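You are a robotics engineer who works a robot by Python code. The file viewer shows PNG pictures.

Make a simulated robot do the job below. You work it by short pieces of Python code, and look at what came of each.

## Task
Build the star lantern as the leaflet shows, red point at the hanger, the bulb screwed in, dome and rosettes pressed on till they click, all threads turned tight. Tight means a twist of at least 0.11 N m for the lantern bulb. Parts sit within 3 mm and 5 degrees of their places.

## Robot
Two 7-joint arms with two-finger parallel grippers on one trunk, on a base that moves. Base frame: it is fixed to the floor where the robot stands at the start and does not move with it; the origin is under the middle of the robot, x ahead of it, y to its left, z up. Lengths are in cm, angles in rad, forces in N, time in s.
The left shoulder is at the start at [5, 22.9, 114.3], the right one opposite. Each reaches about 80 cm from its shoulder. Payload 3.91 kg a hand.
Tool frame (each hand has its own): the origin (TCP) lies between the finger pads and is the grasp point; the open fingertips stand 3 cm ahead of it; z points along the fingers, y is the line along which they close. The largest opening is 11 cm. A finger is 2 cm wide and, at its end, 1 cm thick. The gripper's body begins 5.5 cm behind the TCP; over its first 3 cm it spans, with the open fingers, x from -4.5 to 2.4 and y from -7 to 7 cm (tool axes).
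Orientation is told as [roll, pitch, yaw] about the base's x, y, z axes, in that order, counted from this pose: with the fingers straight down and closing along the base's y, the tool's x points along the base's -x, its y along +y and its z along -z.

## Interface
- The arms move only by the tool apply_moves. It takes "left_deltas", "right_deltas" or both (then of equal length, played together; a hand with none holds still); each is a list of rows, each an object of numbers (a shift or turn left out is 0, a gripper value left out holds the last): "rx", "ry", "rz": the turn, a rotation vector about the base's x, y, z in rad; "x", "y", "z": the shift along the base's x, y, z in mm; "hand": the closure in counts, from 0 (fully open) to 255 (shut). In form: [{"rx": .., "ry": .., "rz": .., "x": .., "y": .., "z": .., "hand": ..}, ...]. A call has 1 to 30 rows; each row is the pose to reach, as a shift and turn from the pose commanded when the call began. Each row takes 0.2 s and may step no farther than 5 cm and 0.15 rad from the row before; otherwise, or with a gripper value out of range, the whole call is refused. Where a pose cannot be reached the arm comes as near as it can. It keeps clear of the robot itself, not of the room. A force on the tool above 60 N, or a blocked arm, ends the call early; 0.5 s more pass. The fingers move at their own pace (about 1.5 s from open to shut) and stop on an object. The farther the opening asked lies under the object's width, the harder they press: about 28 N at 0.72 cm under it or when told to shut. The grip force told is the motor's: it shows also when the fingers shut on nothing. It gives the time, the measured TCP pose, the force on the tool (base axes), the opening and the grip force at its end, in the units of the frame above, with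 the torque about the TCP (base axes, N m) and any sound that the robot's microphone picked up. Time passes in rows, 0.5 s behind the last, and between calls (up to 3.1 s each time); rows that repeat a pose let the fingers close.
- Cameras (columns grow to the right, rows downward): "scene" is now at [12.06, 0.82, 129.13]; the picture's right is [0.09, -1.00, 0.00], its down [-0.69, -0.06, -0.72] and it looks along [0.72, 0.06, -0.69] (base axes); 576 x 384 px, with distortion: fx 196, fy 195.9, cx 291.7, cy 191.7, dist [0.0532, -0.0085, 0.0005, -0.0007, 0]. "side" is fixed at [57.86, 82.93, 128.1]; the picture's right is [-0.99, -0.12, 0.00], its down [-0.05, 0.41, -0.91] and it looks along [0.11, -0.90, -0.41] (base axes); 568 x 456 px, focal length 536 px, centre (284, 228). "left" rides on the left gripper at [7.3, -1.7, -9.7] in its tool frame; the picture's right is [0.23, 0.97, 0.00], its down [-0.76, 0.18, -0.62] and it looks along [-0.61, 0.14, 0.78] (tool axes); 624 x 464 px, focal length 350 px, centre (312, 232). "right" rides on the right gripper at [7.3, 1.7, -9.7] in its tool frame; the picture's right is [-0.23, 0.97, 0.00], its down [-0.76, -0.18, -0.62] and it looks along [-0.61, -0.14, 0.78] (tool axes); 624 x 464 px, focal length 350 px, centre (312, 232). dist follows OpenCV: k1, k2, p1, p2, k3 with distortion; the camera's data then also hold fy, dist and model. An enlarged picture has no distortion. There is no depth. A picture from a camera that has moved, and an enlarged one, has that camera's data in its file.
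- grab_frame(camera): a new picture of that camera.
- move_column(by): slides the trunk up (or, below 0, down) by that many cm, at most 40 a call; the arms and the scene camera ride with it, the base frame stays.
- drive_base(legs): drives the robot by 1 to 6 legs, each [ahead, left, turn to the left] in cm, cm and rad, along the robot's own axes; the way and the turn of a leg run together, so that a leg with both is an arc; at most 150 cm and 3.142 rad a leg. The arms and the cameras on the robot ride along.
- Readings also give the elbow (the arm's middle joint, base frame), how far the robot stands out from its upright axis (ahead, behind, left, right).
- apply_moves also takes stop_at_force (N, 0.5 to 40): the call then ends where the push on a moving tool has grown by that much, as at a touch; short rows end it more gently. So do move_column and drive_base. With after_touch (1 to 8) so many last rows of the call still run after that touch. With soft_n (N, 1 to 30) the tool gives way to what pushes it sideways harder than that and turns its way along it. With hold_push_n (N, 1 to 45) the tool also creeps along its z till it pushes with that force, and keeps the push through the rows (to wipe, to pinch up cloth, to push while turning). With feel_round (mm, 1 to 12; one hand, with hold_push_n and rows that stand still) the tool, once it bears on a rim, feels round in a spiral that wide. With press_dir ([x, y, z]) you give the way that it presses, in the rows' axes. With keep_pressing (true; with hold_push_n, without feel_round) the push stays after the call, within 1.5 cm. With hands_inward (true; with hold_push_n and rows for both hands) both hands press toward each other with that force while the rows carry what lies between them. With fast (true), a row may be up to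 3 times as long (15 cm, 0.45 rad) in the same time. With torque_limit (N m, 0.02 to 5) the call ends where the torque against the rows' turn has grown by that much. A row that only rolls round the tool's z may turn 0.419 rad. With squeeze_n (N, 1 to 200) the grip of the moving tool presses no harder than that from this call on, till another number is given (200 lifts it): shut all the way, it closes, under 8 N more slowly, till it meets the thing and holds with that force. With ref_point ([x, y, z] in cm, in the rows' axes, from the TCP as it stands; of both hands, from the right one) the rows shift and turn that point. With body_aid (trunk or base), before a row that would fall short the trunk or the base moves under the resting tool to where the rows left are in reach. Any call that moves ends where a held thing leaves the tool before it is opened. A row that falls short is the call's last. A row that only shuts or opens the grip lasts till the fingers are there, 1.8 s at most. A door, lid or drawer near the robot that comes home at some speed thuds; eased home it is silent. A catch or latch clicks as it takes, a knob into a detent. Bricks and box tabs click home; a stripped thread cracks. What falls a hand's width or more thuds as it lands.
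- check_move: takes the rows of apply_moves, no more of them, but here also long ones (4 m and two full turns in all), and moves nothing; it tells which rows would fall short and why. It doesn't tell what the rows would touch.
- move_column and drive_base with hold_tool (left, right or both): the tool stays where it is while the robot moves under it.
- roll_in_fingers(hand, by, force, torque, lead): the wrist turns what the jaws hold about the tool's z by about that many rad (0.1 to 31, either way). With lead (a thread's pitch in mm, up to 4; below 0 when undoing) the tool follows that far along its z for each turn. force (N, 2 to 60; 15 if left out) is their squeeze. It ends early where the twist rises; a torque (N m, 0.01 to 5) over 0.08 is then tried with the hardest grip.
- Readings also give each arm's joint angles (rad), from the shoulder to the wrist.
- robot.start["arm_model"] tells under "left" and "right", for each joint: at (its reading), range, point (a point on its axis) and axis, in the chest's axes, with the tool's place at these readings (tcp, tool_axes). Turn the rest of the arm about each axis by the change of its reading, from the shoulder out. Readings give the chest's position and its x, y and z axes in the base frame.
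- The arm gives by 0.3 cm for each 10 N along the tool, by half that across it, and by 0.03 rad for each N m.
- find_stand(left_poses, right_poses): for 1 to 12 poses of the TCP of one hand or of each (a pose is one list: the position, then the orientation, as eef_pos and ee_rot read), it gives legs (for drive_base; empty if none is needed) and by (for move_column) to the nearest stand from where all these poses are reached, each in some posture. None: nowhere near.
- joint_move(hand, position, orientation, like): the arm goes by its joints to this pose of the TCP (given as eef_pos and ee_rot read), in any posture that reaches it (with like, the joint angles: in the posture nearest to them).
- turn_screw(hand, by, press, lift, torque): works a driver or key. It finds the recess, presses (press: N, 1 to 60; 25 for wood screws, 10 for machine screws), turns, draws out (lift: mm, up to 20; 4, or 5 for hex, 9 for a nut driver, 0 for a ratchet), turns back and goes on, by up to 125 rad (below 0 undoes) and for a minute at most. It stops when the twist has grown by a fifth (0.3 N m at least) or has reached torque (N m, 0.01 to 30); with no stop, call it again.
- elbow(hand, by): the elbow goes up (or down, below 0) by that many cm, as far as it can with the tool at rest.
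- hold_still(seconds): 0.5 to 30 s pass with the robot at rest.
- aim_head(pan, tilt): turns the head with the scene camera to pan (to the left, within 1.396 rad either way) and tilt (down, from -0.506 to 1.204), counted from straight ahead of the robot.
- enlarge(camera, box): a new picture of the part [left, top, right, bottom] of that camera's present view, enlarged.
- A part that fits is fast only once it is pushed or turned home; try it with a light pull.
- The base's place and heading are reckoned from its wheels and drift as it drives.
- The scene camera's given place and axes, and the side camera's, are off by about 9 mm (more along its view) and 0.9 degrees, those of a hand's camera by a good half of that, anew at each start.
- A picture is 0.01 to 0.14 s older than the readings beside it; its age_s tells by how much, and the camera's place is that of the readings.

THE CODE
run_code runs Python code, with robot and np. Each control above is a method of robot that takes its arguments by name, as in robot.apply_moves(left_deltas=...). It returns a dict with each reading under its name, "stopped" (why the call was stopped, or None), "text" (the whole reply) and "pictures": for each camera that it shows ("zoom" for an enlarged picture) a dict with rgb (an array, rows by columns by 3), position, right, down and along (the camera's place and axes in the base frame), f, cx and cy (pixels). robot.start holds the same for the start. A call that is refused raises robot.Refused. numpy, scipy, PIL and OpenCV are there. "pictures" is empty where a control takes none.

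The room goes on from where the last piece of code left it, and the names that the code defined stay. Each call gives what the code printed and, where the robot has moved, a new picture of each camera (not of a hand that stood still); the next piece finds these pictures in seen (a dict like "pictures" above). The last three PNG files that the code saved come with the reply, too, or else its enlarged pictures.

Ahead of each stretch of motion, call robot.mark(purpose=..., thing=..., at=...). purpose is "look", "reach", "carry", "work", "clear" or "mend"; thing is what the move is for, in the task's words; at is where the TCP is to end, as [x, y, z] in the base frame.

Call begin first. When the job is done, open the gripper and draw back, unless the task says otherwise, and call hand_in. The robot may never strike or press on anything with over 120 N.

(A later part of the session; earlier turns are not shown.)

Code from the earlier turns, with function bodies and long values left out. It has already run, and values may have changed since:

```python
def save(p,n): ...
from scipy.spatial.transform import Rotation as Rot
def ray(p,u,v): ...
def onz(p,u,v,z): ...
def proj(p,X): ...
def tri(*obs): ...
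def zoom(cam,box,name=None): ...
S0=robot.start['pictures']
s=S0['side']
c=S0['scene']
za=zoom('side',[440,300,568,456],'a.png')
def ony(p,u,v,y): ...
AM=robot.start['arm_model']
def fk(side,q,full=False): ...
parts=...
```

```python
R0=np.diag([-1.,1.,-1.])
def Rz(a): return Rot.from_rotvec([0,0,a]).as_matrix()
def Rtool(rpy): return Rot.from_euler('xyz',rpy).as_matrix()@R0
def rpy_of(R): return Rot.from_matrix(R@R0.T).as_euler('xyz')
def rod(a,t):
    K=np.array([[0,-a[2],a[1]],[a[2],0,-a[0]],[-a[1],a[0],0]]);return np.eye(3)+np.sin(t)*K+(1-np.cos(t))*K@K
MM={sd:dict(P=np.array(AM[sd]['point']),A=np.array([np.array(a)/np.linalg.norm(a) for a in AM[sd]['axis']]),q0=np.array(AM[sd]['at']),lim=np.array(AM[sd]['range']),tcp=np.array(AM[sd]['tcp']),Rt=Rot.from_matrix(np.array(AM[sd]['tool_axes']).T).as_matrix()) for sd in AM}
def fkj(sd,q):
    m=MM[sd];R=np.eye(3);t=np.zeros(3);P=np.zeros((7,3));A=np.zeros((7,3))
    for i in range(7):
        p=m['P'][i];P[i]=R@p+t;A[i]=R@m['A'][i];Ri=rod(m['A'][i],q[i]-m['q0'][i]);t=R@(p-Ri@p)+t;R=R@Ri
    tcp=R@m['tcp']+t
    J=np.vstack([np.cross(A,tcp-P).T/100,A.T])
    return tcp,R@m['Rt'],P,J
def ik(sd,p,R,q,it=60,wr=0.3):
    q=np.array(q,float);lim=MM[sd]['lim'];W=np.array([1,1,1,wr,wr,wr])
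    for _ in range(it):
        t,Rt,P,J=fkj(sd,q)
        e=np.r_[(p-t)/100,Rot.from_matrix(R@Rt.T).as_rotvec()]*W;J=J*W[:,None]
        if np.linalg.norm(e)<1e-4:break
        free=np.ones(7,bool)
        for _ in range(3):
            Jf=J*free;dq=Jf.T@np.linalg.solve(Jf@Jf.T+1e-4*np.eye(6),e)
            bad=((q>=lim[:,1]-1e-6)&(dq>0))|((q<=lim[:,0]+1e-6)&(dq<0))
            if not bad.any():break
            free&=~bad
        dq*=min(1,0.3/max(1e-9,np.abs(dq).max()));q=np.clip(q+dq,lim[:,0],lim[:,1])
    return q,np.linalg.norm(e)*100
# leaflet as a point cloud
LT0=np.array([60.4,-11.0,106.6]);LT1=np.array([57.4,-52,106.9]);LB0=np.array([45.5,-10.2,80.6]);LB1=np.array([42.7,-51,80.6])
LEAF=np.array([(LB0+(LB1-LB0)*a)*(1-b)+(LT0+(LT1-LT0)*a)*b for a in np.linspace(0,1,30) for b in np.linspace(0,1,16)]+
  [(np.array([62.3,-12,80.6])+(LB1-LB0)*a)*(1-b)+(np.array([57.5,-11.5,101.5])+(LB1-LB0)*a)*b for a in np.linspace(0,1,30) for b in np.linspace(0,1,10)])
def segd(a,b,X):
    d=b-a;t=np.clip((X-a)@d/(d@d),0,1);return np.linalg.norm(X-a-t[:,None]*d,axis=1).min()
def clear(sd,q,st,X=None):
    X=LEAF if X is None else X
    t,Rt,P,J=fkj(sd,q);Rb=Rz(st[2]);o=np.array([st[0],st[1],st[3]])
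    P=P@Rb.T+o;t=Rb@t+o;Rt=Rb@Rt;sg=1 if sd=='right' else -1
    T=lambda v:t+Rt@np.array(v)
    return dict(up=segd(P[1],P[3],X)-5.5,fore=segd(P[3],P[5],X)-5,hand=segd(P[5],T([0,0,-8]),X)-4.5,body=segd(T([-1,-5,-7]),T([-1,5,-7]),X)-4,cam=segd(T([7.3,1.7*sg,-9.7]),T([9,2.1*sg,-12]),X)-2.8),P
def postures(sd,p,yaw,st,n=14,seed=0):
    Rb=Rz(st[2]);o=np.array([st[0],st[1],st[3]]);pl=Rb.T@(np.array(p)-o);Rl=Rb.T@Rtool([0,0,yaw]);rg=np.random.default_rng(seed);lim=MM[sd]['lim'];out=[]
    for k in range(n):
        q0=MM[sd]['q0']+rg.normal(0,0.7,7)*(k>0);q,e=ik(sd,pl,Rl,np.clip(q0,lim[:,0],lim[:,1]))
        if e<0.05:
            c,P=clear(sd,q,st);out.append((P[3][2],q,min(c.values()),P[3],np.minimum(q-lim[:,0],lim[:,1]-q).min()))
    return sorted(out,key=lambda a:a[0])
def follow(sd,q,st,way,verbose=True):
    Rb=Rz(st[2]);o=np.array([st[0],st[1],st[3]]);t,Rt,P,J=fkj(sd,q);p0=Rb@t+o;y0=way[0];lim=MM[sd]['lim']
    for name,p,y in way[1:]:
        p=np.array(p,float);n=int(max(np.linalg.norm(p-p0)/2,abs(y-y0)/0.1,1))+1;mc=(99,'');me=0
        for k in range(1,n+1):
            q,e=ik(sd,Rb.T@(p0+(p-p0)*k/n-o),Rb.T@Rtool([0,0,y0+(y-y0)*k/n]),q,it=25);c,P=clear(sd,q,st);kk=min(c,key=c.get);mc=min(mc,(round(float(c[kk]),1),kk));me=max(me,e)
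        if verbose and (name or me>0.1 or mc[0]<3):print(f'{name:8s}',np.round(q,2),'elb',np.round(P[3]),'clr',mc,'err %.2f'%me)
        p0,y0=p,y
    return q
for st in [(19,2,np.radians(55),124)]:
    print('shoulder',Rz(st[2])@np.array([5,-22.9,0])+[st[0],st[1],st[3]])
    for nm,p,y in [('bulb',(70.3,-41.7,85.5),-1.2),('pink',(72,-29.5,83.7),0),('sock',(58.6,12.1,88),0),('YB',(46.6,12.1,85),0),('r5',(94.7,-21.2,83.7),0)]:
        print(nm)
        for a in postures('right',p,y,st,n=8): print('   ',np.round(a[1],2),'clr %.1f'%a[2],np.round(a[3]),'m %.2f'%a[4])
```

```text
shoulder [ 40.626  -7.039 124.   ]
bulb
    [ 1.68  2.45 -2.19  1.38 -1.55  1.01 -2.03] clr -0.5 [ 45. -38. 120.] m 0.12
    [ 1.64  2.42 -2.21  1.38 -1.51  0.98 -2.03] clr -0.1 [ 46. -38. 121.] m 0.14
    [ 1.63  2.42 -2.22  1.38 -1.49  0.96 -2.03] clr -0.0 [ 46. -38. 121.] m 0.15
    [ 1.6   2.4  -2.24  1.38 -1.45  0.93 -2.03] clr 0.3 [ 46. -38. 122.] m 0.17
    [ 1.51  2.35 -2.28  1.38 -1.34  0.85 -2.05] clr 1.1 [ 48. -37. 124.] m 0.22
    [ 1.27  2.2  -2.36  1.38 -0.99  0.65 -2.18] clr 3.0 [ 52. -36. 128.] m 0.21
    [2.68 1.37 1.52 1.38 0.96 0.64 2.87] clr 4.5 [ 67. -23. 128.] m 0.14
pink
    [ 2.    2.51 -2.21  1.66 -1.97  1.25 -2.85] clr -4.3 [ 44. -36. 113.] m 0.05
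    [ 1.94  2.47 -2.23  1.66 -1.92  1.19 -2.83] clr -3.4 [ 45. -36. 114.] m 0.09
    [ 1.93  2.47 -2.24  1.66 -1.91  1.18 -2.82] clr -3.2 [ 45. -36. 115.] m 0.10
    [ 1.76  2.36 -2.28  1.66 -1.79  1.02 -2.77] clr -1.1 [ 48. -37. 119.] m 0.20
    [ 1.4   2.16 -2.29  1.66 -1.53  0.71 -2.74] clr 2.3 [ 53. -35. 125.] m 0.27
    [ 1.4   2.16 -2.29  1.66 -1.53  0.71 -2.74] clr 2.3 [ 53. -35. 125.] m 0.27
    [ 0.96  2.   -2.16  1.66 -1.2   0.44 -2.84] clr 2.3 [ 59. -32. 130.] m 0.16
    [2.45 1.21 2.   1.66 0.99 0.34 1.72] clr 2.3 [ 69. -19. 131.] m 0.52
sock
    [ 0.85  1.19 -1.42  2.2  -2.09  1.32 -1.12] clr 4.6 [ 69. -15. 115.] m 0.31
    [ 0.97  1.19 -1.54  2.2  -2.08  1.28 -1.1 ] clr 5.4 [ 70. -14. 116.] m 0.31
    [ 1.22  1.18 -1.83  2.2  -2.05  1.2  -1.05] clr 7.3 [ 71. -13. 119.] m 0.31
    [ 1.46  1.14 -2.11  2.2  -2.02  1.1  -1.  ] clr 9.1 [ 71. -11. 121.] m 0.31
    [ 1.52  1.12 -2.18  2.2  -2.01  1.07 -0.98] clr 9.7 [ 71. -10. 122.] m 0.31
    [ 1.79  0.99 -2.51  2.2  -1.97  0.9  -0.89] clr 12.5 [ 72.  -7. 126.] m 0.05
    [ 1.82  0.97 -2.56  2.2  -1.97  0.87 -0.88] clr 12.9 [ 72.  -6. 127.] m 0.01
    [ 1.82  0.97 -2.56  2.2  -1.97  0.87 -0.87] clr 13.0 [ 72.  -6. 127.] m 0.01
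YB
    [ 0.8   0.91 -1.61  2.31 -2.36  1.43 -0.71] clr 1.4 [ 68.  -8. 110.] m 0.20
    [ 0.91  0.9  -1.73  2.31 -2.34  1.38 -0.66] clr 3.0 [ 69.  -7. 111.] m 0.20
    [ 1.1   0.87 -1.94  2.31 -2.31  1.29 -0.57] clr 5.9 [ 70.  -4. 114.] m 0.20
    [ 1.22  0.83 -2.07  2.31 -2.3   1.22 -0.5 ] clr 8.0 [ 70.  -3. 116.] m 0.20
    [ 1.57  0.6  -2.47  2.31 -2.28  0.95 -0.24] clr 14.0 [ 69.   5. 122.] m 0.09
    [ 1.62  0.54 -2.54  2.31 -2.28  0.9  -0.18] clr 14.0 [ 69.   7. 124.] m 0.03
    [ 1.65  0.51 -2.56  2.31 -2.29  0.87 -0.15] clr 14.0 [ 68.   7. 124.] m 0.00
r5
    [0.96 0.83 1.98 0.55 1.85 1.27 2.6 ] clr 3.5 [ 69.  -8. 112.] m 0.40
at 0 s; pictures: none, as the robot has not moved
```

```python
def swivel(sd,p,yaw,st,q0=None):
    Rb=Rz(st[2]);o=np.array([st[0],st[1],st[3]]);pl=Rb.T@(np.array(p)-o);Rl=Rb.T@Rtool([0,0,yaw]);lim=MM[sd]['lim']
    q,e=ik(sd,pl,Rl,np.array([1.7,0.8,-1.6,1.3,-1.3,1.3,-1.5]) if q0 is None else q0,it=100)
    if e>0.05: return []
    out=[]
    for sgn in (1,-1):
        qq=q.copy();prev=None
        for k in range(40):
            c,P=clear(sd,qq,st);out.append((P[3][2],qq.copy(),c,P[3]))
            n=np.linalg.svd(fkj(sd,qq)[3])[2][-1]
            if prev is None:n=n*sgn*np.sign(n[2])
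            elif n@prev<0:n=-n
            prev=n;qn=qq+0.12*n
            if (qn>lim[:,1]).any() or (qn<lim[:,0]).any():break
            qq,e=ik(sd,pl,Rl,qn)
    return sorted(out,key=lambda a:a[0])
for st in [(21,0,0,127),(20,0,np.radians(20),127),(20,0,np.radians(30),127),(20,-3,np.radians(45),127)]:
    print('STAND',st,'shoulder',Rz(st[2])@np.array([5,-22.9,0])+[st[0],st[1],st[3]])
    for nm,p,y in [('bulb',(70.3,-41.7,86),-0.8),('red',(70.7,-17,84),0),('pink',(72,-29.5,84),0),('green',(85,-19,84),0),('yellow',(85.8,-32.5,84),0),('sock',(58.6,12.1,88),0.5),('YB',(46.6,12.1,85),0.5)]:
        o=swivel('right',p,y,st)
        if not o: print(nm,'none');continue
        for a in (o[len(o)//2],o[-1]): print('  ',nm,np.round(a[1],2),{k:round(float(v),1) for k,v in a[2].items()},np.round(a[3]))
```

```text
STAND (21, 0, 0, 127) shoulder [ 26.  -22.9 127. ]
   bulb [ 0.9   0.92 -1.2   1.18 -1.87  1.25 -2.11] {'up': 11.9, 'fore': -2.6, 'hand': 7.7, 'body': 6.1, 'cam': 5.8} [ 42. -46. 115.]
   bulb [ 1.61  0.77 -2.52  1.18 -1.07  0.76 -2.16] {'up': 15.8, 'fore': 2.3, 'hand': 7.7, 'body': 6.1, 'cam': 5.8} [ 49. -44. 126.]
   red [ 1.02  0.52 -1.48  1.29 -1.99  1.27 -2.32] {'up': 4.9, 'fore': -3.5, 'hand': 6.6, 'body': 7.5, 'cam': 0.4} [ 50. -37. 113.]
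   red [ 1.58  0.28 -2.5   1.29 -1.21  0.69 -2.3 ] {'up': 13.6, 'fore': 2.3, 'hand': 6.6, 'body': 7.5, 'cam': 0.4} [ 56. -30. 126.]
   pink [ 1.05  0.72 -1.5   1.22 -1.85  1.18 -2.6 ] {'up': 8.0, 'fore': -2.5, 'hand': 8.7, 'body': 9.6, 'cam': 2.4} [ 47. -42. 115.]
   pink [ 1.56  0.53 -2.5   1.22 -1.15  0.71 -2.64] {'up': 13.5, 'fore': 2.6, 'hand': 8.7, 'body': 9.6, 'cam': 2.4} [ 53. -38. 125.]
green none
yellow none
   sock [ 1.11 -0.13 -1.69  1.25 -1.99  1.39 -2.19] {'up': 4.0, 'fore': 2.9, 'hand': 18.5, 'body': 16.1, 'cam': 18.2} [ 53. -17. 113.]
   sock [ 1.61 -0.38 -2.37  1.25 -1.2   0.83 -2.18] {'up': 15.5, 'fore': 11.2, 'hand': 18.5, 'body': 16.1, 'cam': 18.2} [ 54. -10. 127.]
   YB [ 0.95 -0.12 -1.78  1.54 -2.19  1.45 -1.88] {'up': 3.7, 'fore': 4.2, 'hand': 18.7, 'body': 14.8, 'cam': 21.2} [ 51. -17. 109.]
   YB [ 1.46 -0.37 -2.27  1.54 -1.68  0.91 -1.67] {'up': 11.6, 'fore': 10.3, 'hand': 18.7, 'body': 14.8, 'cam': 21.2} [ 54. -10. 123.]
STAND (20, 0, np.float64(0.3490658503988659), 127) shoulder [ 32.531 -19.809 127.   ]
   bulb [ 0.26  1.41 -0.82  1.42 -1.65  1.   -2.04] {'up': 13.3, 'fore': 0.3, 'hand': 7.7, 'body': 6.1, 'cam': 5.8} [ 46. -47. 121.]
   bulb [ 1.71  1.38 -2.53  1.42 -1.37  0.77 -2.05] {'up': 15.7, 'fore': 2.5, 'hand': 7.7, 'body': 6.1, 'cam': 5.8} [ 50. -46. 126.]
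   red [ 0.73  1.   -1.21  1.61 -2.03  1.23 -2.18] {'up': 3.2, 'fore': -2.1, 'hand': 6.6, 'body': 7.5, 'cam': 0.4} [ 53. -39. 114.]
   red [ 1.63  0.82 -2.52  1.61 -1.56  0.66 -2.03] {'up': 14.4, 'fore': 3.8, 'hand': 6.6, 'body': 7.5, 'cam': 0.4} [ 61. -33. 127.]
   pink [ 0.65  1.22 -1.17  1.51 -1.85  1.08 -2.5 ] {'up': 7.9, 'fore': -0.7, 'hand': 8.7, 'body': 9.6, 'cam': 2.4} [ 50. -44. 118.]
   pink [ 1.63  1.09 -2.53  1.51 -1.44  0.67 -2.45] {'up': 14.1, 'fore': 3.8, 'hand': 8.7, 'body': 9.6, 'cam': 2.4} [ 56. -40. 126.]
   green [ 1.02  0.69 -1.33  0.8  -1.8   1.2  -2.69] {'up': 2.1, 'fore': 2.0, 'hand': 20.6, 'body': 21.5, 'cam': 14.3} [ 59. -29. 114.]
   green [ 1.45  0.56 -2.52  0.8  -0.8   0.83 -2.81] {'up': 10.4, 'fore': 8.9, 'hand': 20.6, 'body': 21.5, 'cam': 14.3} [ 63. -25. 122.]
yellow none
   sock [ 1.12  0.29 -1.66  1.58 -2.01  1.37 -1.94] {'up': 1.7, 'fore': 0.6, 'hand': 18.5, 'body': 16.1, 'cam': 18.2} [ 61. -17. 114.]
   sock [ 1.75 -0.07 -2.52  1.58 -1.28  0.63 -1.88] {'up': 18.7, 'fore': 13.6, 'hand': 18.5, 'body': 16.1, 'cam': 18.2} [ 60.  -6. 131.]
   YB [ 1.09  0.18 -1.86  1.77 -2.13  1.33 -1.56] {'up': 0.1, 'fore': 0.3, 'hand': 18.7, 'body': 14.8, 'cam': 21.2} [ 59. -14. 112.]
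   YB [ 1.72 -0.3  -2.54  1.77 -1.63  0.55 -1.27] {'up': 19.6, 'fore': 16.6, 'hand': 18.7, 'body': 14.8, 'cam': 21.2} [ 56.  -0. 130.]
STAND (20, 0, np.float64(0.5235987755982988), 127) shoulder [ 35.78  -17.332 127.   ]
   bulb [ 0.18  1.68 -1.14  1.49 -1.28  0.65 -2.12] {'up': 17.1, 'fore': 3.4, 'hand': 7.7, 'body': 6.1, 'cam': 5.8} [ 52. -44. 129.]
   bulb [-1.02  2.06 -0.49  1.49 -0.02  0.33 -2.94] {'up': 19.4, 'fore': 5.8, 'hand': 7.7, 'body': 6.1, 'cam': 5.8} [ 61. -35. 133.]
   red [ 0.42  1.22 -0.97  1.74 -2.01  1.14 -2.11] {'up': 4.5, 'fore': -0.2, 'hand': 6.6, 'body': 7.5, 'cam': 0.4} [ 55. -39. 116.]
   red [ 1.62  1.13 -2.5   1.74 -1.74  0.7  -1.94] {'up': 14.0, 'fore': 4.1, 'hand': 6.6, 'body': 7.5, 'cam': 0.4} [ 62. -34. 126.]
   pink [ 0.24  1.46 -0.94  1.61 -1.75  0.88 -2.45] {'up': 10.8, 'fore': 1.9, 'hand': 8.7, 'body': 9.6, 'cam': 2.4} [ 53. -43. 122.]
   pink [ 1.67  1.42 -2.53  1.61 -1.6   0.7  -2.42] {'up': 13.7, 'fore': 3.8, 'hand': 8.7, 'body': 9.6, 'cam': 2.4} [ 56. -41. 126.]
   green [ 0.83  0.99 -1.17  1.05 -1.8   1.18 -2.59] {'up': 2.9, 'fore': 3.1, 'hand': 20.6, 'body': 21.5, 'cam': 14.3} [ 61. -32. 115.]
   green [ 1.52  0.87 -2.5   1.05 -0.97  0.75 -2.69] {'up': 12.5, 'fore': 11.2, 'hand': 20.6, 'body': 21.5, 'cam': 14.3} [ 65. -27. 124.]
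   yellow [ 0.86  1.12 -1.33  0.82 -1.5   1.07 -2.97] {'up': 5.2, 'fore': 4.7, 'hand': 22.3, 'body': 23.2, 'cam': 16.0} [ 60. -35. 117.]
   yellow [ 1.1   1.12 -1.8   0.82 -1.24  0.96 -3.  ] {'up': 7.6, 'fore': 6.9, 'hand': 22.3, 'body': 23.2, 'cam': 16.0} [ 61. -34. 120.]
   sock [ 1.05  0.52 -1.58  1.75 -2.07  1.4  -1.84] {'up': 1.9, 'fore': 0.5, 'hand': 18.5, 'body': 16.1, 'cam': 18.2} [ 64. -17. 113.]
   sock [ 1.75  0.16 -2.51  1.75 -1.51  0.65 -1.65] {'up': 18.1, 'fore': 13.8, 'hand': 18.5, 'body': 16.1, 'cam': 18.2} [ 64.  -5. 131.]
   YB [ 1.02  0.36 -1.79  1.89 -2.21  1.38 -1.46] {'up': -0.8, 'fore': -1.3, 'hand': 18.7, 'body': 14.8, 'cam': 21.2} [ 62. -13. 111.]
   YB [ 1.67 -0.09 -2.52  1.89 -1.85  0.63 -1.04] {'up': 18.2, 'fore': 16.3, 'hand': 18.7, 'body': 14.8, 'cam': 21.2} [ 60.   2. 128.]
STAND (20, -3, np.float64(0.7853981633974483), 127) shoulder [ 39.728 -15.657 127.   ]
   bulb [ 1.02  1.92 -2.13  1.58 -1.21  0.51 -2.17] {'up': 18.6, 'fore': 4.5, 'hand': 7.7, 'body': 6.1, 'cam': 5.8} [ 55. -42. 131.]
   bulb [-0.2   1.85 -1.33  1.58 -0.1   0.27 -2.96] {'up': 19.3, 'fore': 6.1, 'hand': 7.7, 'body': 6.1, 'cam': 5.8} [ 62. -36. 133.]
   red [-0.13  1.53 -0.7   1.88 -1.95  0.81 -1.88] {'up': 12.2, 'fore': 4.1, 'hand': 6.6, 'body': 7.5, 'cam': 0.4} [ 62. -37. 124.]
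   red [ 1.63  1.52 -2.51  1.88 -1.92  0.74 -1.84] {'up': 13.5, 'fore': 4.5, 'hand': 6.6, 'body': 7.5, 'cam': 0.4} [ 64. -36. 126.]
   pink [ 0.27  1.73 -1.38  1.73 -1.56  0.46 -2.33] {'up': 17.1, 'fore': 5.8, 'hand': 8.7, 'body': 9.6, 'cam': 2.4} [ 61. -38. 130.]
   pink [-0.9   1.97 -0.57  1.73 -0.63  0.11 -2.96] {'up': 18.4, 'fore': 7.1, 'hand': 8.7, 'body': 9.6, 'cam': 2.4} [ 67. -29. 133.]
   green [ 0.33  1.31 -0.84  1.28 -1.69  1.03 -2.47] {'up': 7.2, 'fore': 7.4, 'hand': 20.6, 'body': 21.5, 'cam': 14.3} [ 64. -33. 119.]
   green [ 1.57  1.27 -2.49  1.28 -1.21  0.7  -2.52] {'up': 13.6, 'fore': 13.0, 'hand': 20.6, 'body': 21.5, 'cam': 14.3} [ 68. -29. 125.]
   yellow [ 0.18  1.46 -0.94  1.06 -1.26  0.86 -2.92] {'up': 10.4, 'fore': 9.5, 'hand': 22.3, 'body': 23.2, 'cam': 16.0} [ 63. -36. 122.]
   yellow [ 1.32  1.45 -2.3   1.06 -0.98  0.74 -3.  ] {'up': 12.7, 'fore': 11.6, 'hand': 22.3, 'body': 23.2, 'cam': 16.0} [ 65. -34. 124.]
   sock [ 0.96  0.76 -1.49  1.89 -2.1   1.39 -1.7 ] {'up': 3.9, 'fore': 2.5, 'hand': 18.5, 'body': 16.1, 'cam': 18.2} [ 68. -16. 113.]
   sock [ 1.77  0.41 -2.56  1.89 -1.69  0.65 -1.42] {'up': 17.8, 'fore': 14.7, 'hand': 18.5, 'body': 16.1, 'cam': 18.2} [ 68.  -3. 131.]
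   YB [ 1.    0.54 -1.78  1.99 -2.23  1.35 -1.28] {'up': 1.9, 'fore': 1.8, 'hand': 18.7, 'body': 14.8, 'cam': 21.2} [ 66.  -9. 112.]
   YB [ 1.67  0.09 -2.56  1.99 -1.99  0.66 -0.81] {'up': 18.0, 'fore': 17.5, 'hand': 18.7, 'body': 14.8, 'cam': 21.2} [ 63.   5. 128.]
at 0 s; pictures: none, as the robot has not moved
```

```python
def probe(x,y,h,d=62):
    L=Rz(h)@np.array([d,22,83.7])+[x,y,0];R_=Rz(h)@np.array([d,-22,83.7])+[x,y,0]
    return robot.find_stand(left_poses=[[*map(float,L),0,0,h]],right_poses=[[*map(float,R_),0,0,h]])['text'].replace('\n',' ')
for a in [(22.5,0,0.785),(22.5,-7.5,0.785),(15,0,0.785),(22.5,0,1.047),(22.5,7.5,0),(22.5,15,0),(22.5,37.5,0),(15,37.5,0),(7.5,37.5,0)]:
    print(a,probe(*a))
```

```text
(22.5, 0, 0.785) legs: None by: None
(22.5, -7.5, 0.785) legs: None by: None
(15, 0, 0.785) legs: [[7.5, 37.5, 0.0], [0.0, 0.0, 0.524]] by: -10.0
(22.5, 0, 1.047) legs: [[7.5, 30.0, 0.0], [0.0, 0.0, 1.047]] by: -10.0
(22.5, 7.5, 0) legs: [[22.5, 0.0, 0.0]] by: -10.0
(22.5, 15, 0) legs: None by: None
(22.5, 37.5, 0) legs: None by: None
(15, 37.5, 0) legs: None by: None
(7.5, 37.5, 0) legs: [[22.5, 0.0, 0.0]] by: -10.0
at 0 s; pictures: scene, side
```

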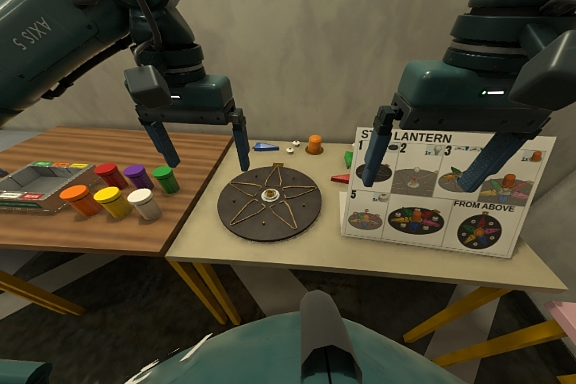

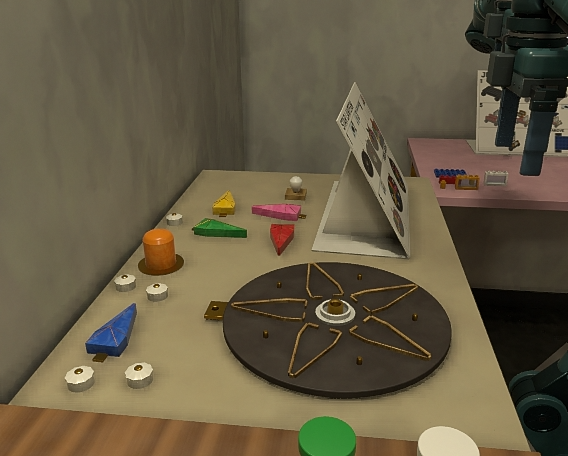

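```python
LAST=dict(robot.start)
def show(r,sd='right'):
    global LAST
    if sd+'_eef_pos' in r: LAST=r
    print('stop:',r.get('stopped'),'| t',r.get('clock'),'pos',r.get(sd+'_eef_pos'),'rot',r.get(sd+'_ee_rot'),'F',r.get(sd+'_contact_force'),'T',r.get(sd+'_ft_torque'),'open',r.get(sd+'_opening'),'grip',r.get(sd+'_finger_force'))
    print('   q',r.get(sd+'_joint angles'),'elbow',r.get(sd+'_elbow'),'chest',r.get('chest position'),'base',r.get('robot x, y, heading'))
    ex=[l for l in r['text'].split('\n') if not l.startswith(('left_','right_','clock','trunk travel','robot x','stands out','chest','head pan'))]
    if ex: print('   >>',' / '.join(ex))
    return r
def stand(r=None):
    r=r or LAST;c=r['chest position'];return (c[0],c[1],r['robot x, y, heading'][2],c[2])
zr0=zoom('right',[395,55,624,300])
robot.mark(purpose='reach',thing='lantern bulb',at=[70.3,-41.7,86])
show(robot.move_column(by=13))
r=show(robot.drive_base(legs=[[15.2,-10.7,0.787]]))
print(r['text'])
```

```text
stop: None | t 2.4 pos [32.55, -13.49, 127.5] rot [0.001, 0.001, -0.003] F [-0.2, 0.6, 0.3] T [-0.01, -0.01, 0.0] open 10.99 grip 0.1
   q [1.752, 0.654, -1.084, 2.063, -1.124, 2.007, -1.593] elbow [30.05, -40.54, 133.01] chest [-0.0, 0.08, 127.44] base [0.27, 0.08, -0.002]
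stop: stopped in leg 1: the robot was blocked (the scanner: something stands in the base's way); the commanded pose is now the measured one | t 8.7 pos [46.59, 2.58, 127.62] rot [0.002, 0.001, 0.583] F [-0.3, 0.5, -0.2] T [0.0, 0.01, -0.01] open 10.99 grip 0.0
   q [1.756, 0.653, -1.082, 2.061, -1.124, 2.009, -1.593] elbow [59.49, -21.32, 133.37] chest [11.93, -3.91, 127.48] base [11.51, -4.29, 0.582]
   >> stops so far: 1 / stopped in leg 1: the robot was blocked (the scanner: something stands in the base's way); the commanded pose is now the measured one
clock: 8.7
left_eef_pos: [34.61, 31.15, 124.86]
left_ee_rot: [-0.001, 0.002, 0.582]
left_contact_force: [-0.1, 0.0, 0.6]
left_ft_torque: [0.01, 0.01, 0.04]
left_opening: 10.99
left_finger_force: 0.0
left_joint angles: [1.665, 0.733, -1.124, 1.957, -1.293, 2.011, -1.84]
left_elbow: [12.89, 47.2, 130.48]
right_eef_pos: [46.59, 2.58, 127.62]
right_ee_rot: [0.002, 0.001, 0.583]
right_contact_force: [-0.3, 0.5, -0.2]
right_ft_torque: [0.0, 0.01, -0.01]
right_opening: 10.99
right_finger_force: 0.0
right_joint angles: [1.756, 0.653, -1.082, 2.061, -1.124, 2.009, -1.593]
right_elbow: [59.49, -21.32, 133.37]
trunk travel left (down, up): [-49.5, 0.8]
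robot x, y, heading: [11.51, -4.29, 0.582]
stands out: [42.6, 29.5, 49.2, 47.2]
chest position: [11.93, -3.91, 127.48]
chest axes: [[0.8353, 0.5498, 0.0], [-0.5498, 0.8353, 0.0], [0.0, 0.0, 1.0]]
head pan, tilt: [0.089, 0.761]
stops so far: 1
stopped in leg 1: the robot was blocked (the scanner: something stands in the base's way); the commanded pose is now the measured one
at 9 s; pictures: scene, right, left, side, 072_zoom.png
```

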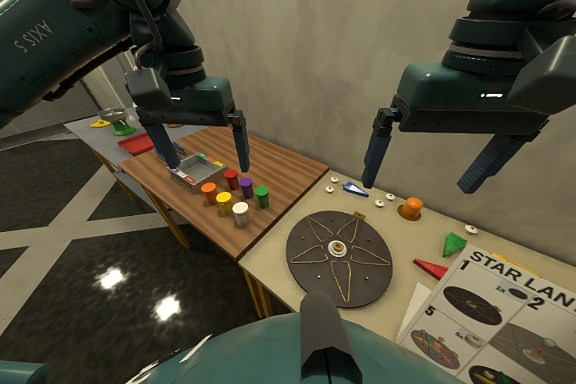

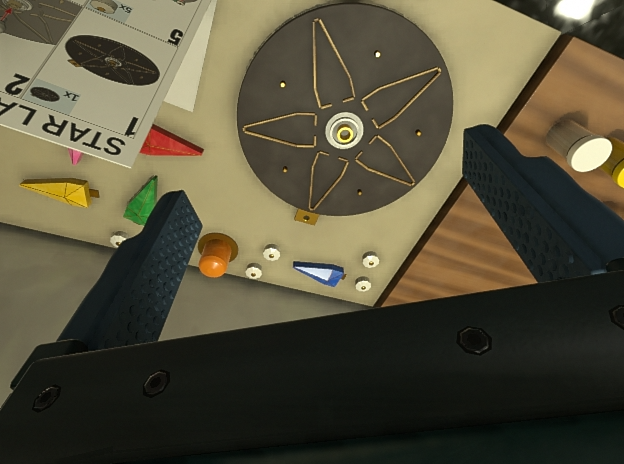

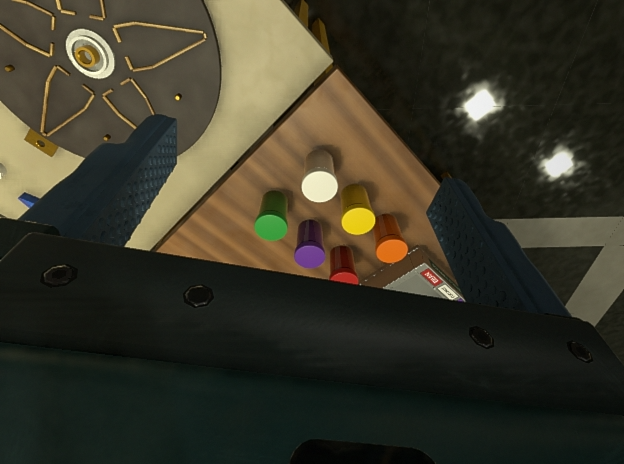

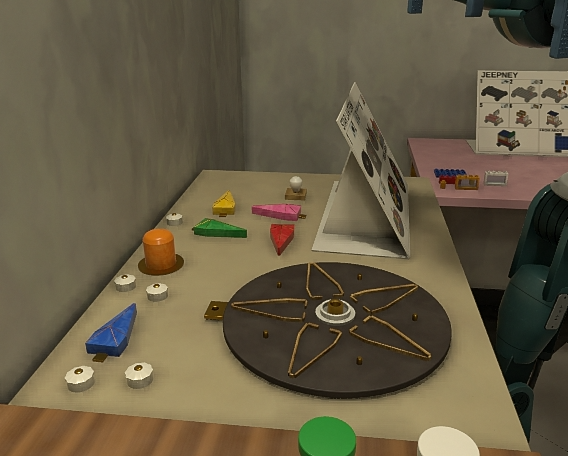

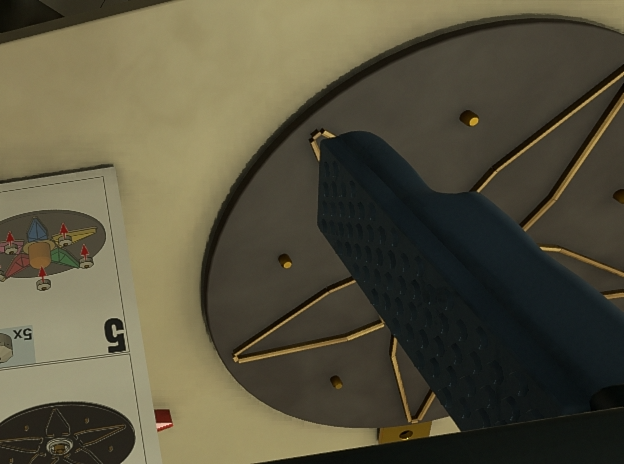

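```python
S1=dict(seen); R1=dict(LAST)
za=zoom('side',[420,160,568,456],'a.png')
zb=zoom('scene',[200,240,330,340],'b.png')
zr1=zoom('right',[215,0,475,232],'c.png')
zl2=zoom('left',[0,0,240,180]); zc3=zoom('scene',[275,170,435,315])
for uv in [(498,340),(504,300),(515,268),(528,215),(548,187),(505,395)]:
    print(uv,ony(s,*uv,0),ony(s,*uv,-6))
c1=S1['scene'];print({a:b for a,b in c1.items() if a!='rgb'})
print(onz(c1,338,246,83.8),onz(S1['right'],345,134,83.8),onz(S1['left'],86,56,83.8))
```

```text
(498, 340) [29.724  0.    70.569] [27.688 -6.    66.406]
(504, 300) [30.045  0.    78.867] [28.032 -6.    75.305]
(515, 268) [29.301  0.    85.161] [27.235 -6.    82.054]
(528, 215) [28.949  0.    94.776] [26.857 -6.    92.366]
(548, 187) [26.84   0.    99.604] [24.596 -6.    97.542]
(505, 395) [26.536  0.    58.406] [24.27  -6.    53.364]
{'position': array([ 21.63,   3.3 , 142.31]), 'right': array([ 0.622, -0.783,  0.   ]), 'down': array([-0.54 , -0.429, -0.724]), 'along': array([ 0.567,  0.451, -0.69 ]), 'f': 196.0, 'cx': 291.7, 'cy': 191.7, 'fy': 195.9, 'dist': array([ 0.053, -0.009,  0.001, -0.001,  0.   ]), 'model': 'radial', 'age_s': 0.102}
[58.768 13.089 83.8  ] [58.985 12.656 83.8  ] [58.54  12.687 83.8  ]
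at 9 s; pictures: a.png, b.png, c.png
```

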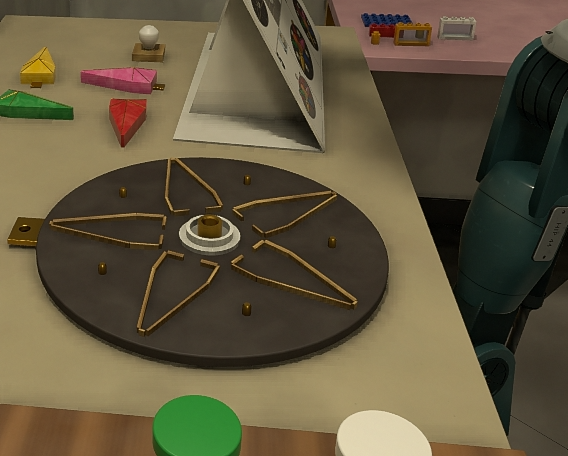

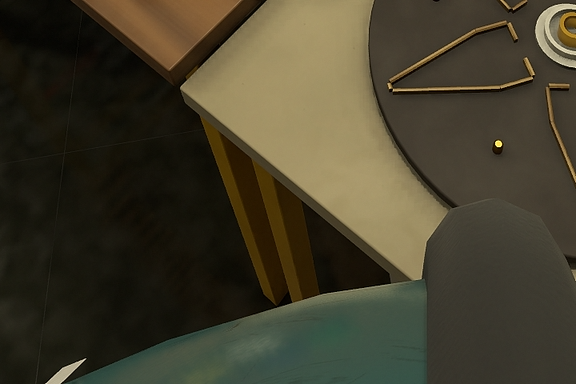

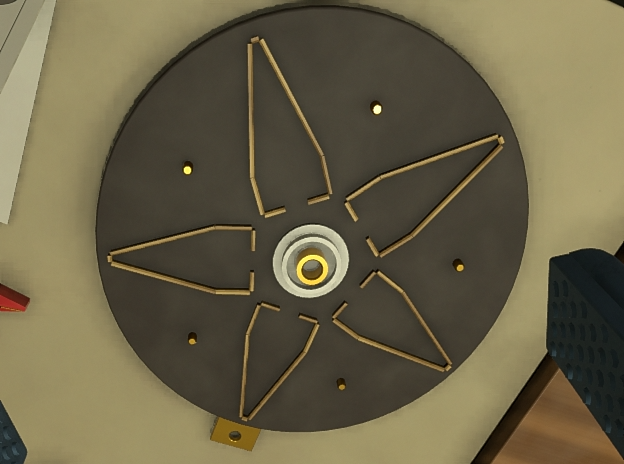

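```python
for nm in ('left','right'):
    print(nm,[np.round(onz(S0[nm],u,0,25)[:2]).tolist() for u in (0,100,200,312,400,500,620)])
print('leg foot (other table)',onz(zb,277,303,0))
print('table corner',onz(zb,181,87,80.4),onz(zb,410,277,80.4))
za=zoom('side',[480,170,568,300],'a.png')
za2=zoom('side',[480,290,568,430],'b.png')
zb2=zoom('left',[270,0,450,100],'c.png')
print(onz(s,428,177,80.4),onz(s,530,450,80.4))
```

```text
left [[55.0, -53.0], [50.0, -30.0], [45.0, -8.0], [39.0, 17.0], [34.0, 37.0], [29.0, 59.0], [23.0, 86.0]]
right [[17.0, -86.0], [22.0, -63.0], [28.0, -40.0], [34.0, -14.0], [39.0, 7.0], [44.0, 30.0], [50.0, 58.0]]
leg foot (other table) [38.247 39.828  0.   ]
table corner [35.17  36.666 80.4  ] [35.868 12.953 80.4  ]
[ 35.92  -60.222  80.4  ] [35.85  35.079 80.4  ]
at 9 s; pictures: a.png, b.png, c.png
```

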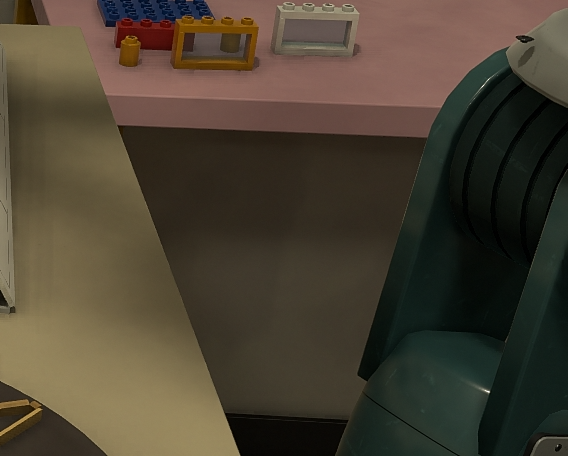

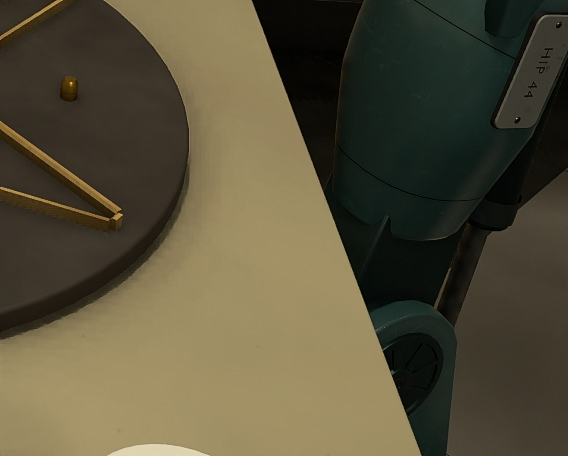

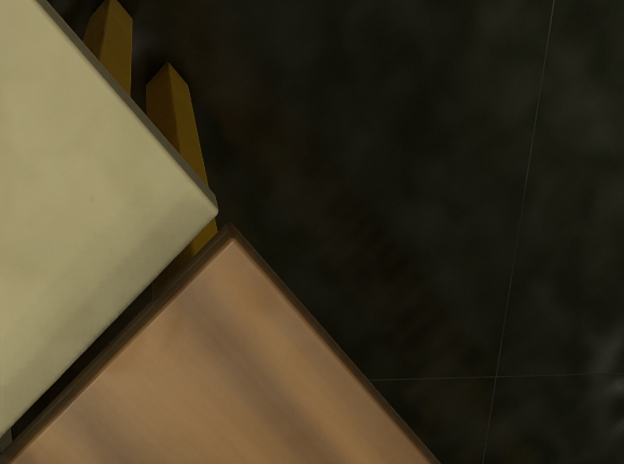

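```python
def inrobot(p,u,v,yl,st):
    o,d=ray(p,u,v);Rb=Rz(st[2]);o=Rb.T@(o-[st[0],st[1],0]);d=Rb.T@d;return o+d*(yl-o[1])/d[1]
st=stand()
print('knee centre',inrobot(za2,402,372,3.5,st))
print('thigh label',inrobot(za2,530,70,6.5,st))
print('thigh axis bottom',inrobot(za2,405,200,0,st),'thigh left sil',inrobot(za2,340,90,-5,st))
for w in (4,5,6): print('hip plates',w,inrobot(za,432,130,-w,st),inrobot(za,358,376,-w,st),inrobot(za,480,430,w-1.5,st),inrobot(za,560,178,w-1.5,st))
for st in [(15,-9,np.radians(57),127.4)]:
    print('STAND',st,'shoulder',Rz(st[2])@np.array([5,-22.9,0])+[st[0],st[1],st[3]])
    for nm,p,y in [('bulb',(70.3,-41.7,86),-0.8),('red',(70.7,-17,84),1.6),('red',(70.7,-17,84),-1.54),('pink',(72,-29.5,84),-0.2),('green',(85,-19,84),-0.4),('yellow',(85.8,-32.5,84),-1.6),('sock',(58.6,12.1,88),0.5),('YB',(46.6,12.1,85),0.5)]:
        o=swivel('right',p,y,st)
        if not o: print(nm,'none');continue
        for a in (o[len(o)//3],o[2*len(o)//3],o[-1]): print('  ',nm,np.round(a[1],2),{k:round(float(v),1) for k,v in a[2].items()},np.round(a[3]))
```

```text
knee centre [22.315  3.5   66.217]
thigh label [22.755  6.5   85.855]
thigh axis bottom [20.056  0.    73.557] thigh left sil [20.063 -5.    77.115]
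hip plates 4 [19.182 -4.    97.405] [20.799 -4.    85.604] [20.821  2.5   86.281] [19.459  2.5   97.729]
hip plates 5 [17.878 -5.    96.806] [19.526 -5.    84.775] [22.279  3.5   87.215] [20.947  3.5   98.407]
hip plates 6 [16.573 -6.    96.208] [18.253 -6.    83.947] [23.736  4.5   88.148] [22.435  4.5   99.085]
STAND (15, -9, np.float64(0.9948376736367679), 127.4) shoulder [ 36.929 -17.279 127.4  ]
   bulb [ 1.52  2.18 -2.35  1.52 -1.47  0.75 -2.06] {'up': 16.0, 'fore': 2.7, 'hand': 7.7, 'body': 6.1, 'cam': 5.8} [ 50. -45. 127.]
   bulb [ 0.83  1.91 -2.18  1.52 -0.74  0.38 -2.41] {'up': 19.6, 'fore': 5.3, 'hand': 7.7, 'body': 6.1, 'cam': 5.8} [ 58. -40. 132.]
   bulb [ 0.21  1.82 -1.79  1.52  0.01  0.3  -2.98] {'up': 19.6, 'fore': 6.0, 'hand': 7.7, 'body': 6.1, 'cam': 5.8} [ 62. -35. 133.]
red none
   red [ 0.44  1.61 -1.36  1.77 -1.78  0.66 -0.34] {'up': 14.8, 'fore': 4.5, 'hand': 6.6, 'body': 2.1, 'cam': 10.0} [ 63. -34. 127.]
   red [-0.86  1.81 -0.27  1.77 -1.64  0.42 -0.28] {'up': 17.4, 'fore': 5.1, 'hand': 6.6, 'body': 2.1, 'cam': 10.0} [ 66. -28. 130.]
   red [-1.14  2.18 -0.34  1.77 -0.53  0.05 -1.08] {'up': 19.0, 'fore': 5.3, 'hand': 6.6, 'body': 2.1, 'cam': 10.0} [ 67. -18. 133.]
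   pink [ 1.46  1.88 -2.38  1.65 -1.61  0.65 -2.18] {'up': 14.6, 'fore': 4.4, 'hand': 8.7, 'body': 9.3, 'cam': 2.9} [ 57. -41. 127.]
   pink [ 0.19  1.75 -1.44  1.64 -1.23  0.33 -2.28] {'up': 18.1, 'fore': 6.2, 'hand': 8.7, 'body': 9.3, 'cam': 2.9} [ 63. -34. 131.]
   pink [-0.7   1.87 -0.79  1.64 -0.34  0.16 -2.98] {'up': 18.7, 'fore': 6.8, 'hand': 8.7, 'body': 9.3, 'cam': 2.9} [ 65. -29. 132.]
   green [-0.13  1.19 -0.15  1.11 -1.8   1.16 -2.15] {'up': 3.5, 'fore': 3.8, 'hand': 20.6, 'body': 20.2, 'cam': 15.6} [ 61. -33. 115.]
   green [ 0.68  1.42 -1.43  1.11 -1.31  0.85 -2.16] {'up': 10.9, 'fore': 10.1, 'hand': 20.6, 'body': 20.2, 'cam': 15.6} [ 65. -30. 122.]
   green [ 1.51  1.34 -2.53  1.11 -0.97  0.7  -2.26] {'up': 13.5, 'fore': 12.2, 'hand': 20.6, 'body': 20.2, 'cam': 15.6} [ 66. -27. 125.]
   yellow [-0.49  1.37 -0.2   0.9  -1.24  0.92 -1.36] {'up': 8.7, 'fore': 7.9, 'hand': 22.3, 'body': 17.7, 'cam': 25.7} [ 62. -35. 121.]
   yellow [ 0.44  1.49 -1.48  0.9  -0.81  0.77 -1.48] {'up': 11.8, 'fore': 10.6, 'hand': 22.3, 'body': 17.7, 'cam': 25.7} [ 64. -32. 124.]
   yellow [ 1.32  1.45 -2.56  0.9  -0.52  0.71 -1.6 ] {'up': 12.8, 'fore': 11.7, 'hand': 22.3, 'body': 17.7, 'cam': 25.7} [ 65. -30. 125.]
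   sock [ 0.52  0.78 -0.84  1.77 -2.25  1.58 -1.93] {'up': -3.6, 'fore': -3.8, 'hand': 18.5, 'body': 16.1, 'cam': 18.2} [ 61. -18. 108.]
   sock [ 1.21  0.91 -1.77  1.77 -1.91  1.15 -1.69] {'up': 8.9, 'fore': 6.3, 'hand': 18.5, 'body': 16.1, 'cam': 18.2} [ 67. -14. 120.]
   sock [ 1.72  0.67 -2.51  1.77 -1.61  0.72 -1.59] {'up': 17.1, 'fore': 13.2, 'hand': 18.5, 'body': 16.1, 'cam': 18.2} [ 66.  -6. 130.]
   YB [ 0.57  0.67 -1.15  1.9  -2.36  1.54 -1.57] {'up': -4.9, 'fore': -4.4, 'hand': 18.7, 'body': 14.8, 'cam': 21.2} [ 60. -15. 106.]
   YB [ 1.22  0.68 -1.96  1.9  -2.07  1.12 -1.25] {'up': 7.1, 'fore': 6.4, 'hand': 18.7, 'body': 14.8, 'cam': 21.2} [ 65.  -7. 118.]
   YB [ 1.64  0.38 -2.54  1.9  -1.89  0.67 -1.  ] {'up': 17.6, 'fore': 16.1, 'hand': 18.7, 'body': 14.8, 'cam': 21.2} [ 62.   2. 128.]
at 9 s; pictures: none, as the robot has not moved
```

```python
def leg_to(x,y,h):
    x0,y0,h0=LAST['robot x, y, heading'];th=h-h0
    k=1 if abs(th)<1e-6 else 2*np.sin(th/2)/th
    v=Rz(-(h0+th/2))@np.array([x-x0,y-y0,0])/k
    return [round(float(v[0]),2),round(float(v[1]),2),round(float(th),3)]
zr1b=zoom('right',[10,110,250,290]); zr1c=zoom('right',[190,190,400,320])
robot.mark(purpose='reach',thing='lantern bulb',at=[70.3,-41.7,86])
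l=leg_to(15.3,-10,1.0);print(l)
r=show(robot.drive_base(legs=[l]))
save(zr1b,'a.png');save(zr1c,'b.png')
```

```text
[-1.41, -6.76, 0.418]
stop: stopped in leg 1: the robot was blocked (the scanner: something stands in the base's way); the commanded pose is now the measured one | t 11.2 pos [46.61, 3.1, 127.63] rot [0.001, 0.001, 0.606] F [0.6, 0.5, 0.2] T [-0.04, -0.01, -0.01] open 10.99 grip 0.0
   q [1.756, 0.653, -1.082, 2.061, -1.124, 2.009, -1.593] elbow [59.89, -20.42, 133.15] chest [12.06, -4.4, 127.48] base [12.06, -4.48, 0.609]
   >> stops so far: 2 / stopped in leg 1: the robot was blocked (the scanner: something stands in the base's way); the commanded pose is now the measured one
at 11 s; pictures: scene, right, left, side, a.png, b.png
```

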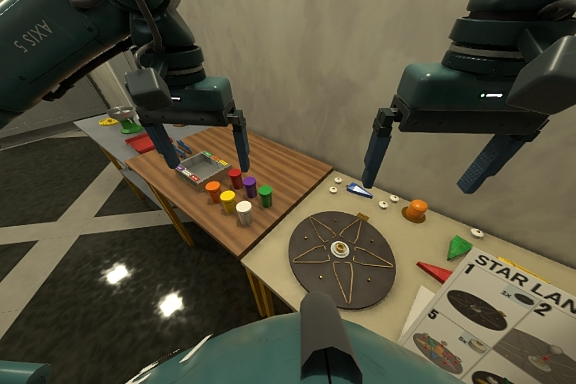

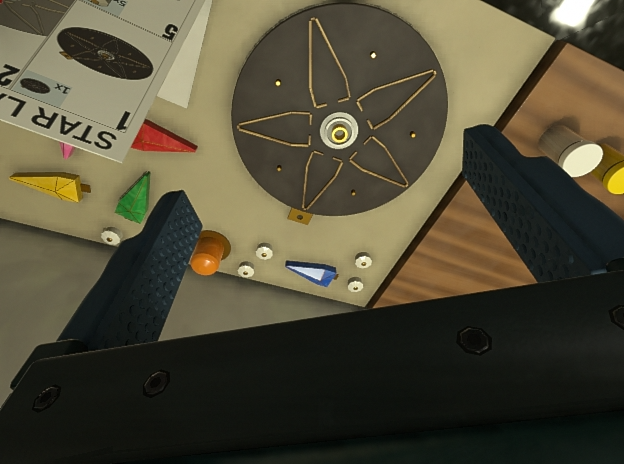

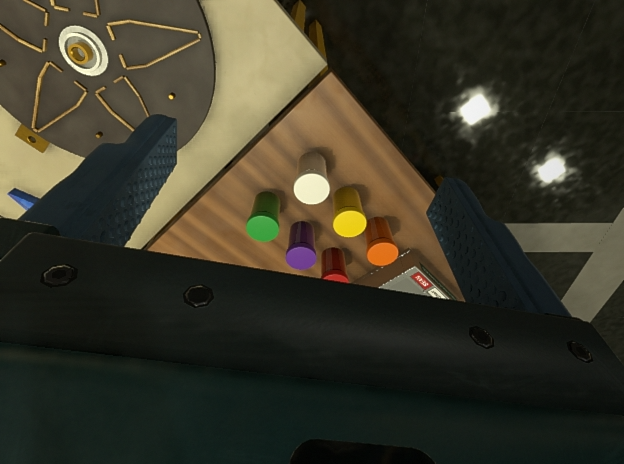

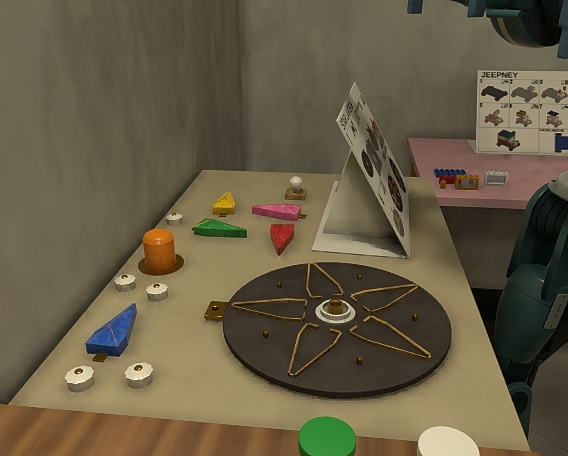

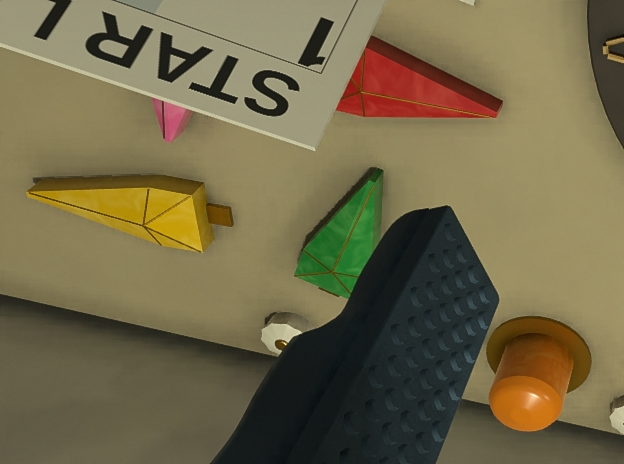

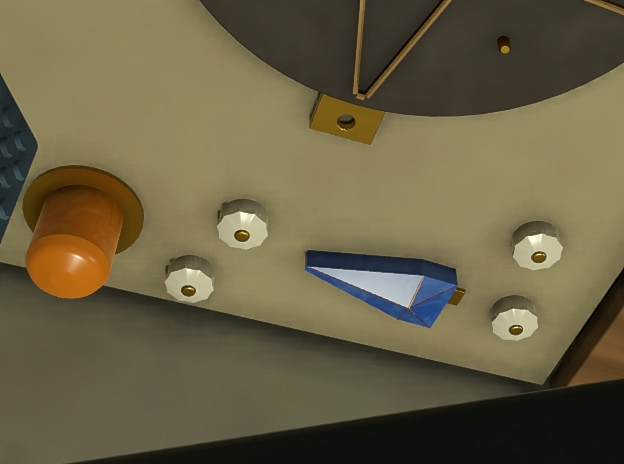

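```python
S2=dict(seen);R2=dict(LAST)
robot.mark(purpose='look',thing='lantern bulb',at=list(LAST['right_eef_pos']))
r=show(robot.aim_head(pan=-1.3,tilt=1.2))
print({a:b for a,b in r['pictures']['scene'].items() if a!='rgb'})
```

```text
stop: None | t 13.2 pos [46.61, 3.1, 127.63] rot [0.001, 0.001, 0.606] F [0.8, -0.9, 1.0] T [0.0, -0.01, 0.02] open 10.99 grip 0.0
   q [1.756, 0.653, -1.082, 2.061, -1.124, 2.009, -1.593] elbow [59.89, -20.42, 133.15] chest [12.06, -4.4, 127.48] base [12.06, -4.48, 0.609]
   >> stops so far: 2
Traceback (most recent call last):
  File "code18", line 5, in <module>
    print({a:b for a,b in r['pictures']['scene'].items() if a!='rgb'})
                          ~~~~~~~~~~~~~^^^^^^^^^
KeyError: 'scene'
at 13 s; pictures: scene, side
```

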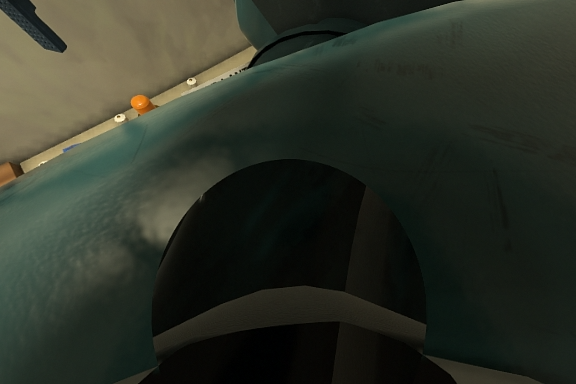

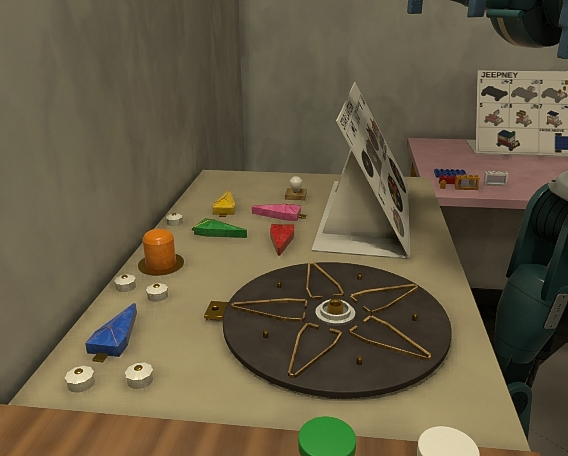

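```python
robot.mark(purpose='look',thing='room for the base on the way to the lantern bulb',at=list(LAST['left_eef_pos']))
n=12;rows=[{'rz':float(3.3*(0.5-0.5*np.cos(np.pi*k/n))*0.6+3.3*0.4*k/n)} for k in range(1,n+1)]
print(robot.check_move(left_deltas=rows)['text'])
r=show(robot.apply_moves(left_deltas=rows),'left')
r=show(robot.aim_head(pan=-0.55,tilt=0.7))
```

```text
every row is in reach
stop: None | t 15.9 pos [33.72, 31.13, 124.85] rot [0.001, -0.004, -2.371] F [-0.3, -0.3, -0.4] T [-0.03, 0.0, 0.0] open 10.99 grip 0.0
   q [2.192, 0.784, -1.768, 1.958, -1.072, 1.641, 1.311] elbow [7.3, 45.28, 140.4] chest [12.05, -4.4, 127.5] base [12.06, -4.48, 0.609]
   >> left joints allow a turn about the tool's z of: [4.363, -2.094] / stops so far: 2
stop: None | t 17.4 pos [46.61, 3.1, 127.63] rot [0.001, 0.001, 0.606] F [0.7, -0.4, -0.1] T [0.0, 0.02, 0.0] open 10.99 grip 0.2
   q [1.754, 0.653, -1.082, 2.061, -1.124, 2.007, -1.593] elbow [59.89, -20.42, 133.15] chest [12.06, -4.4, 127.5] base [12.06, -4.48, 0.609]
   >> stops so far: 2
at 17 s; pictures: scene, left, side
```

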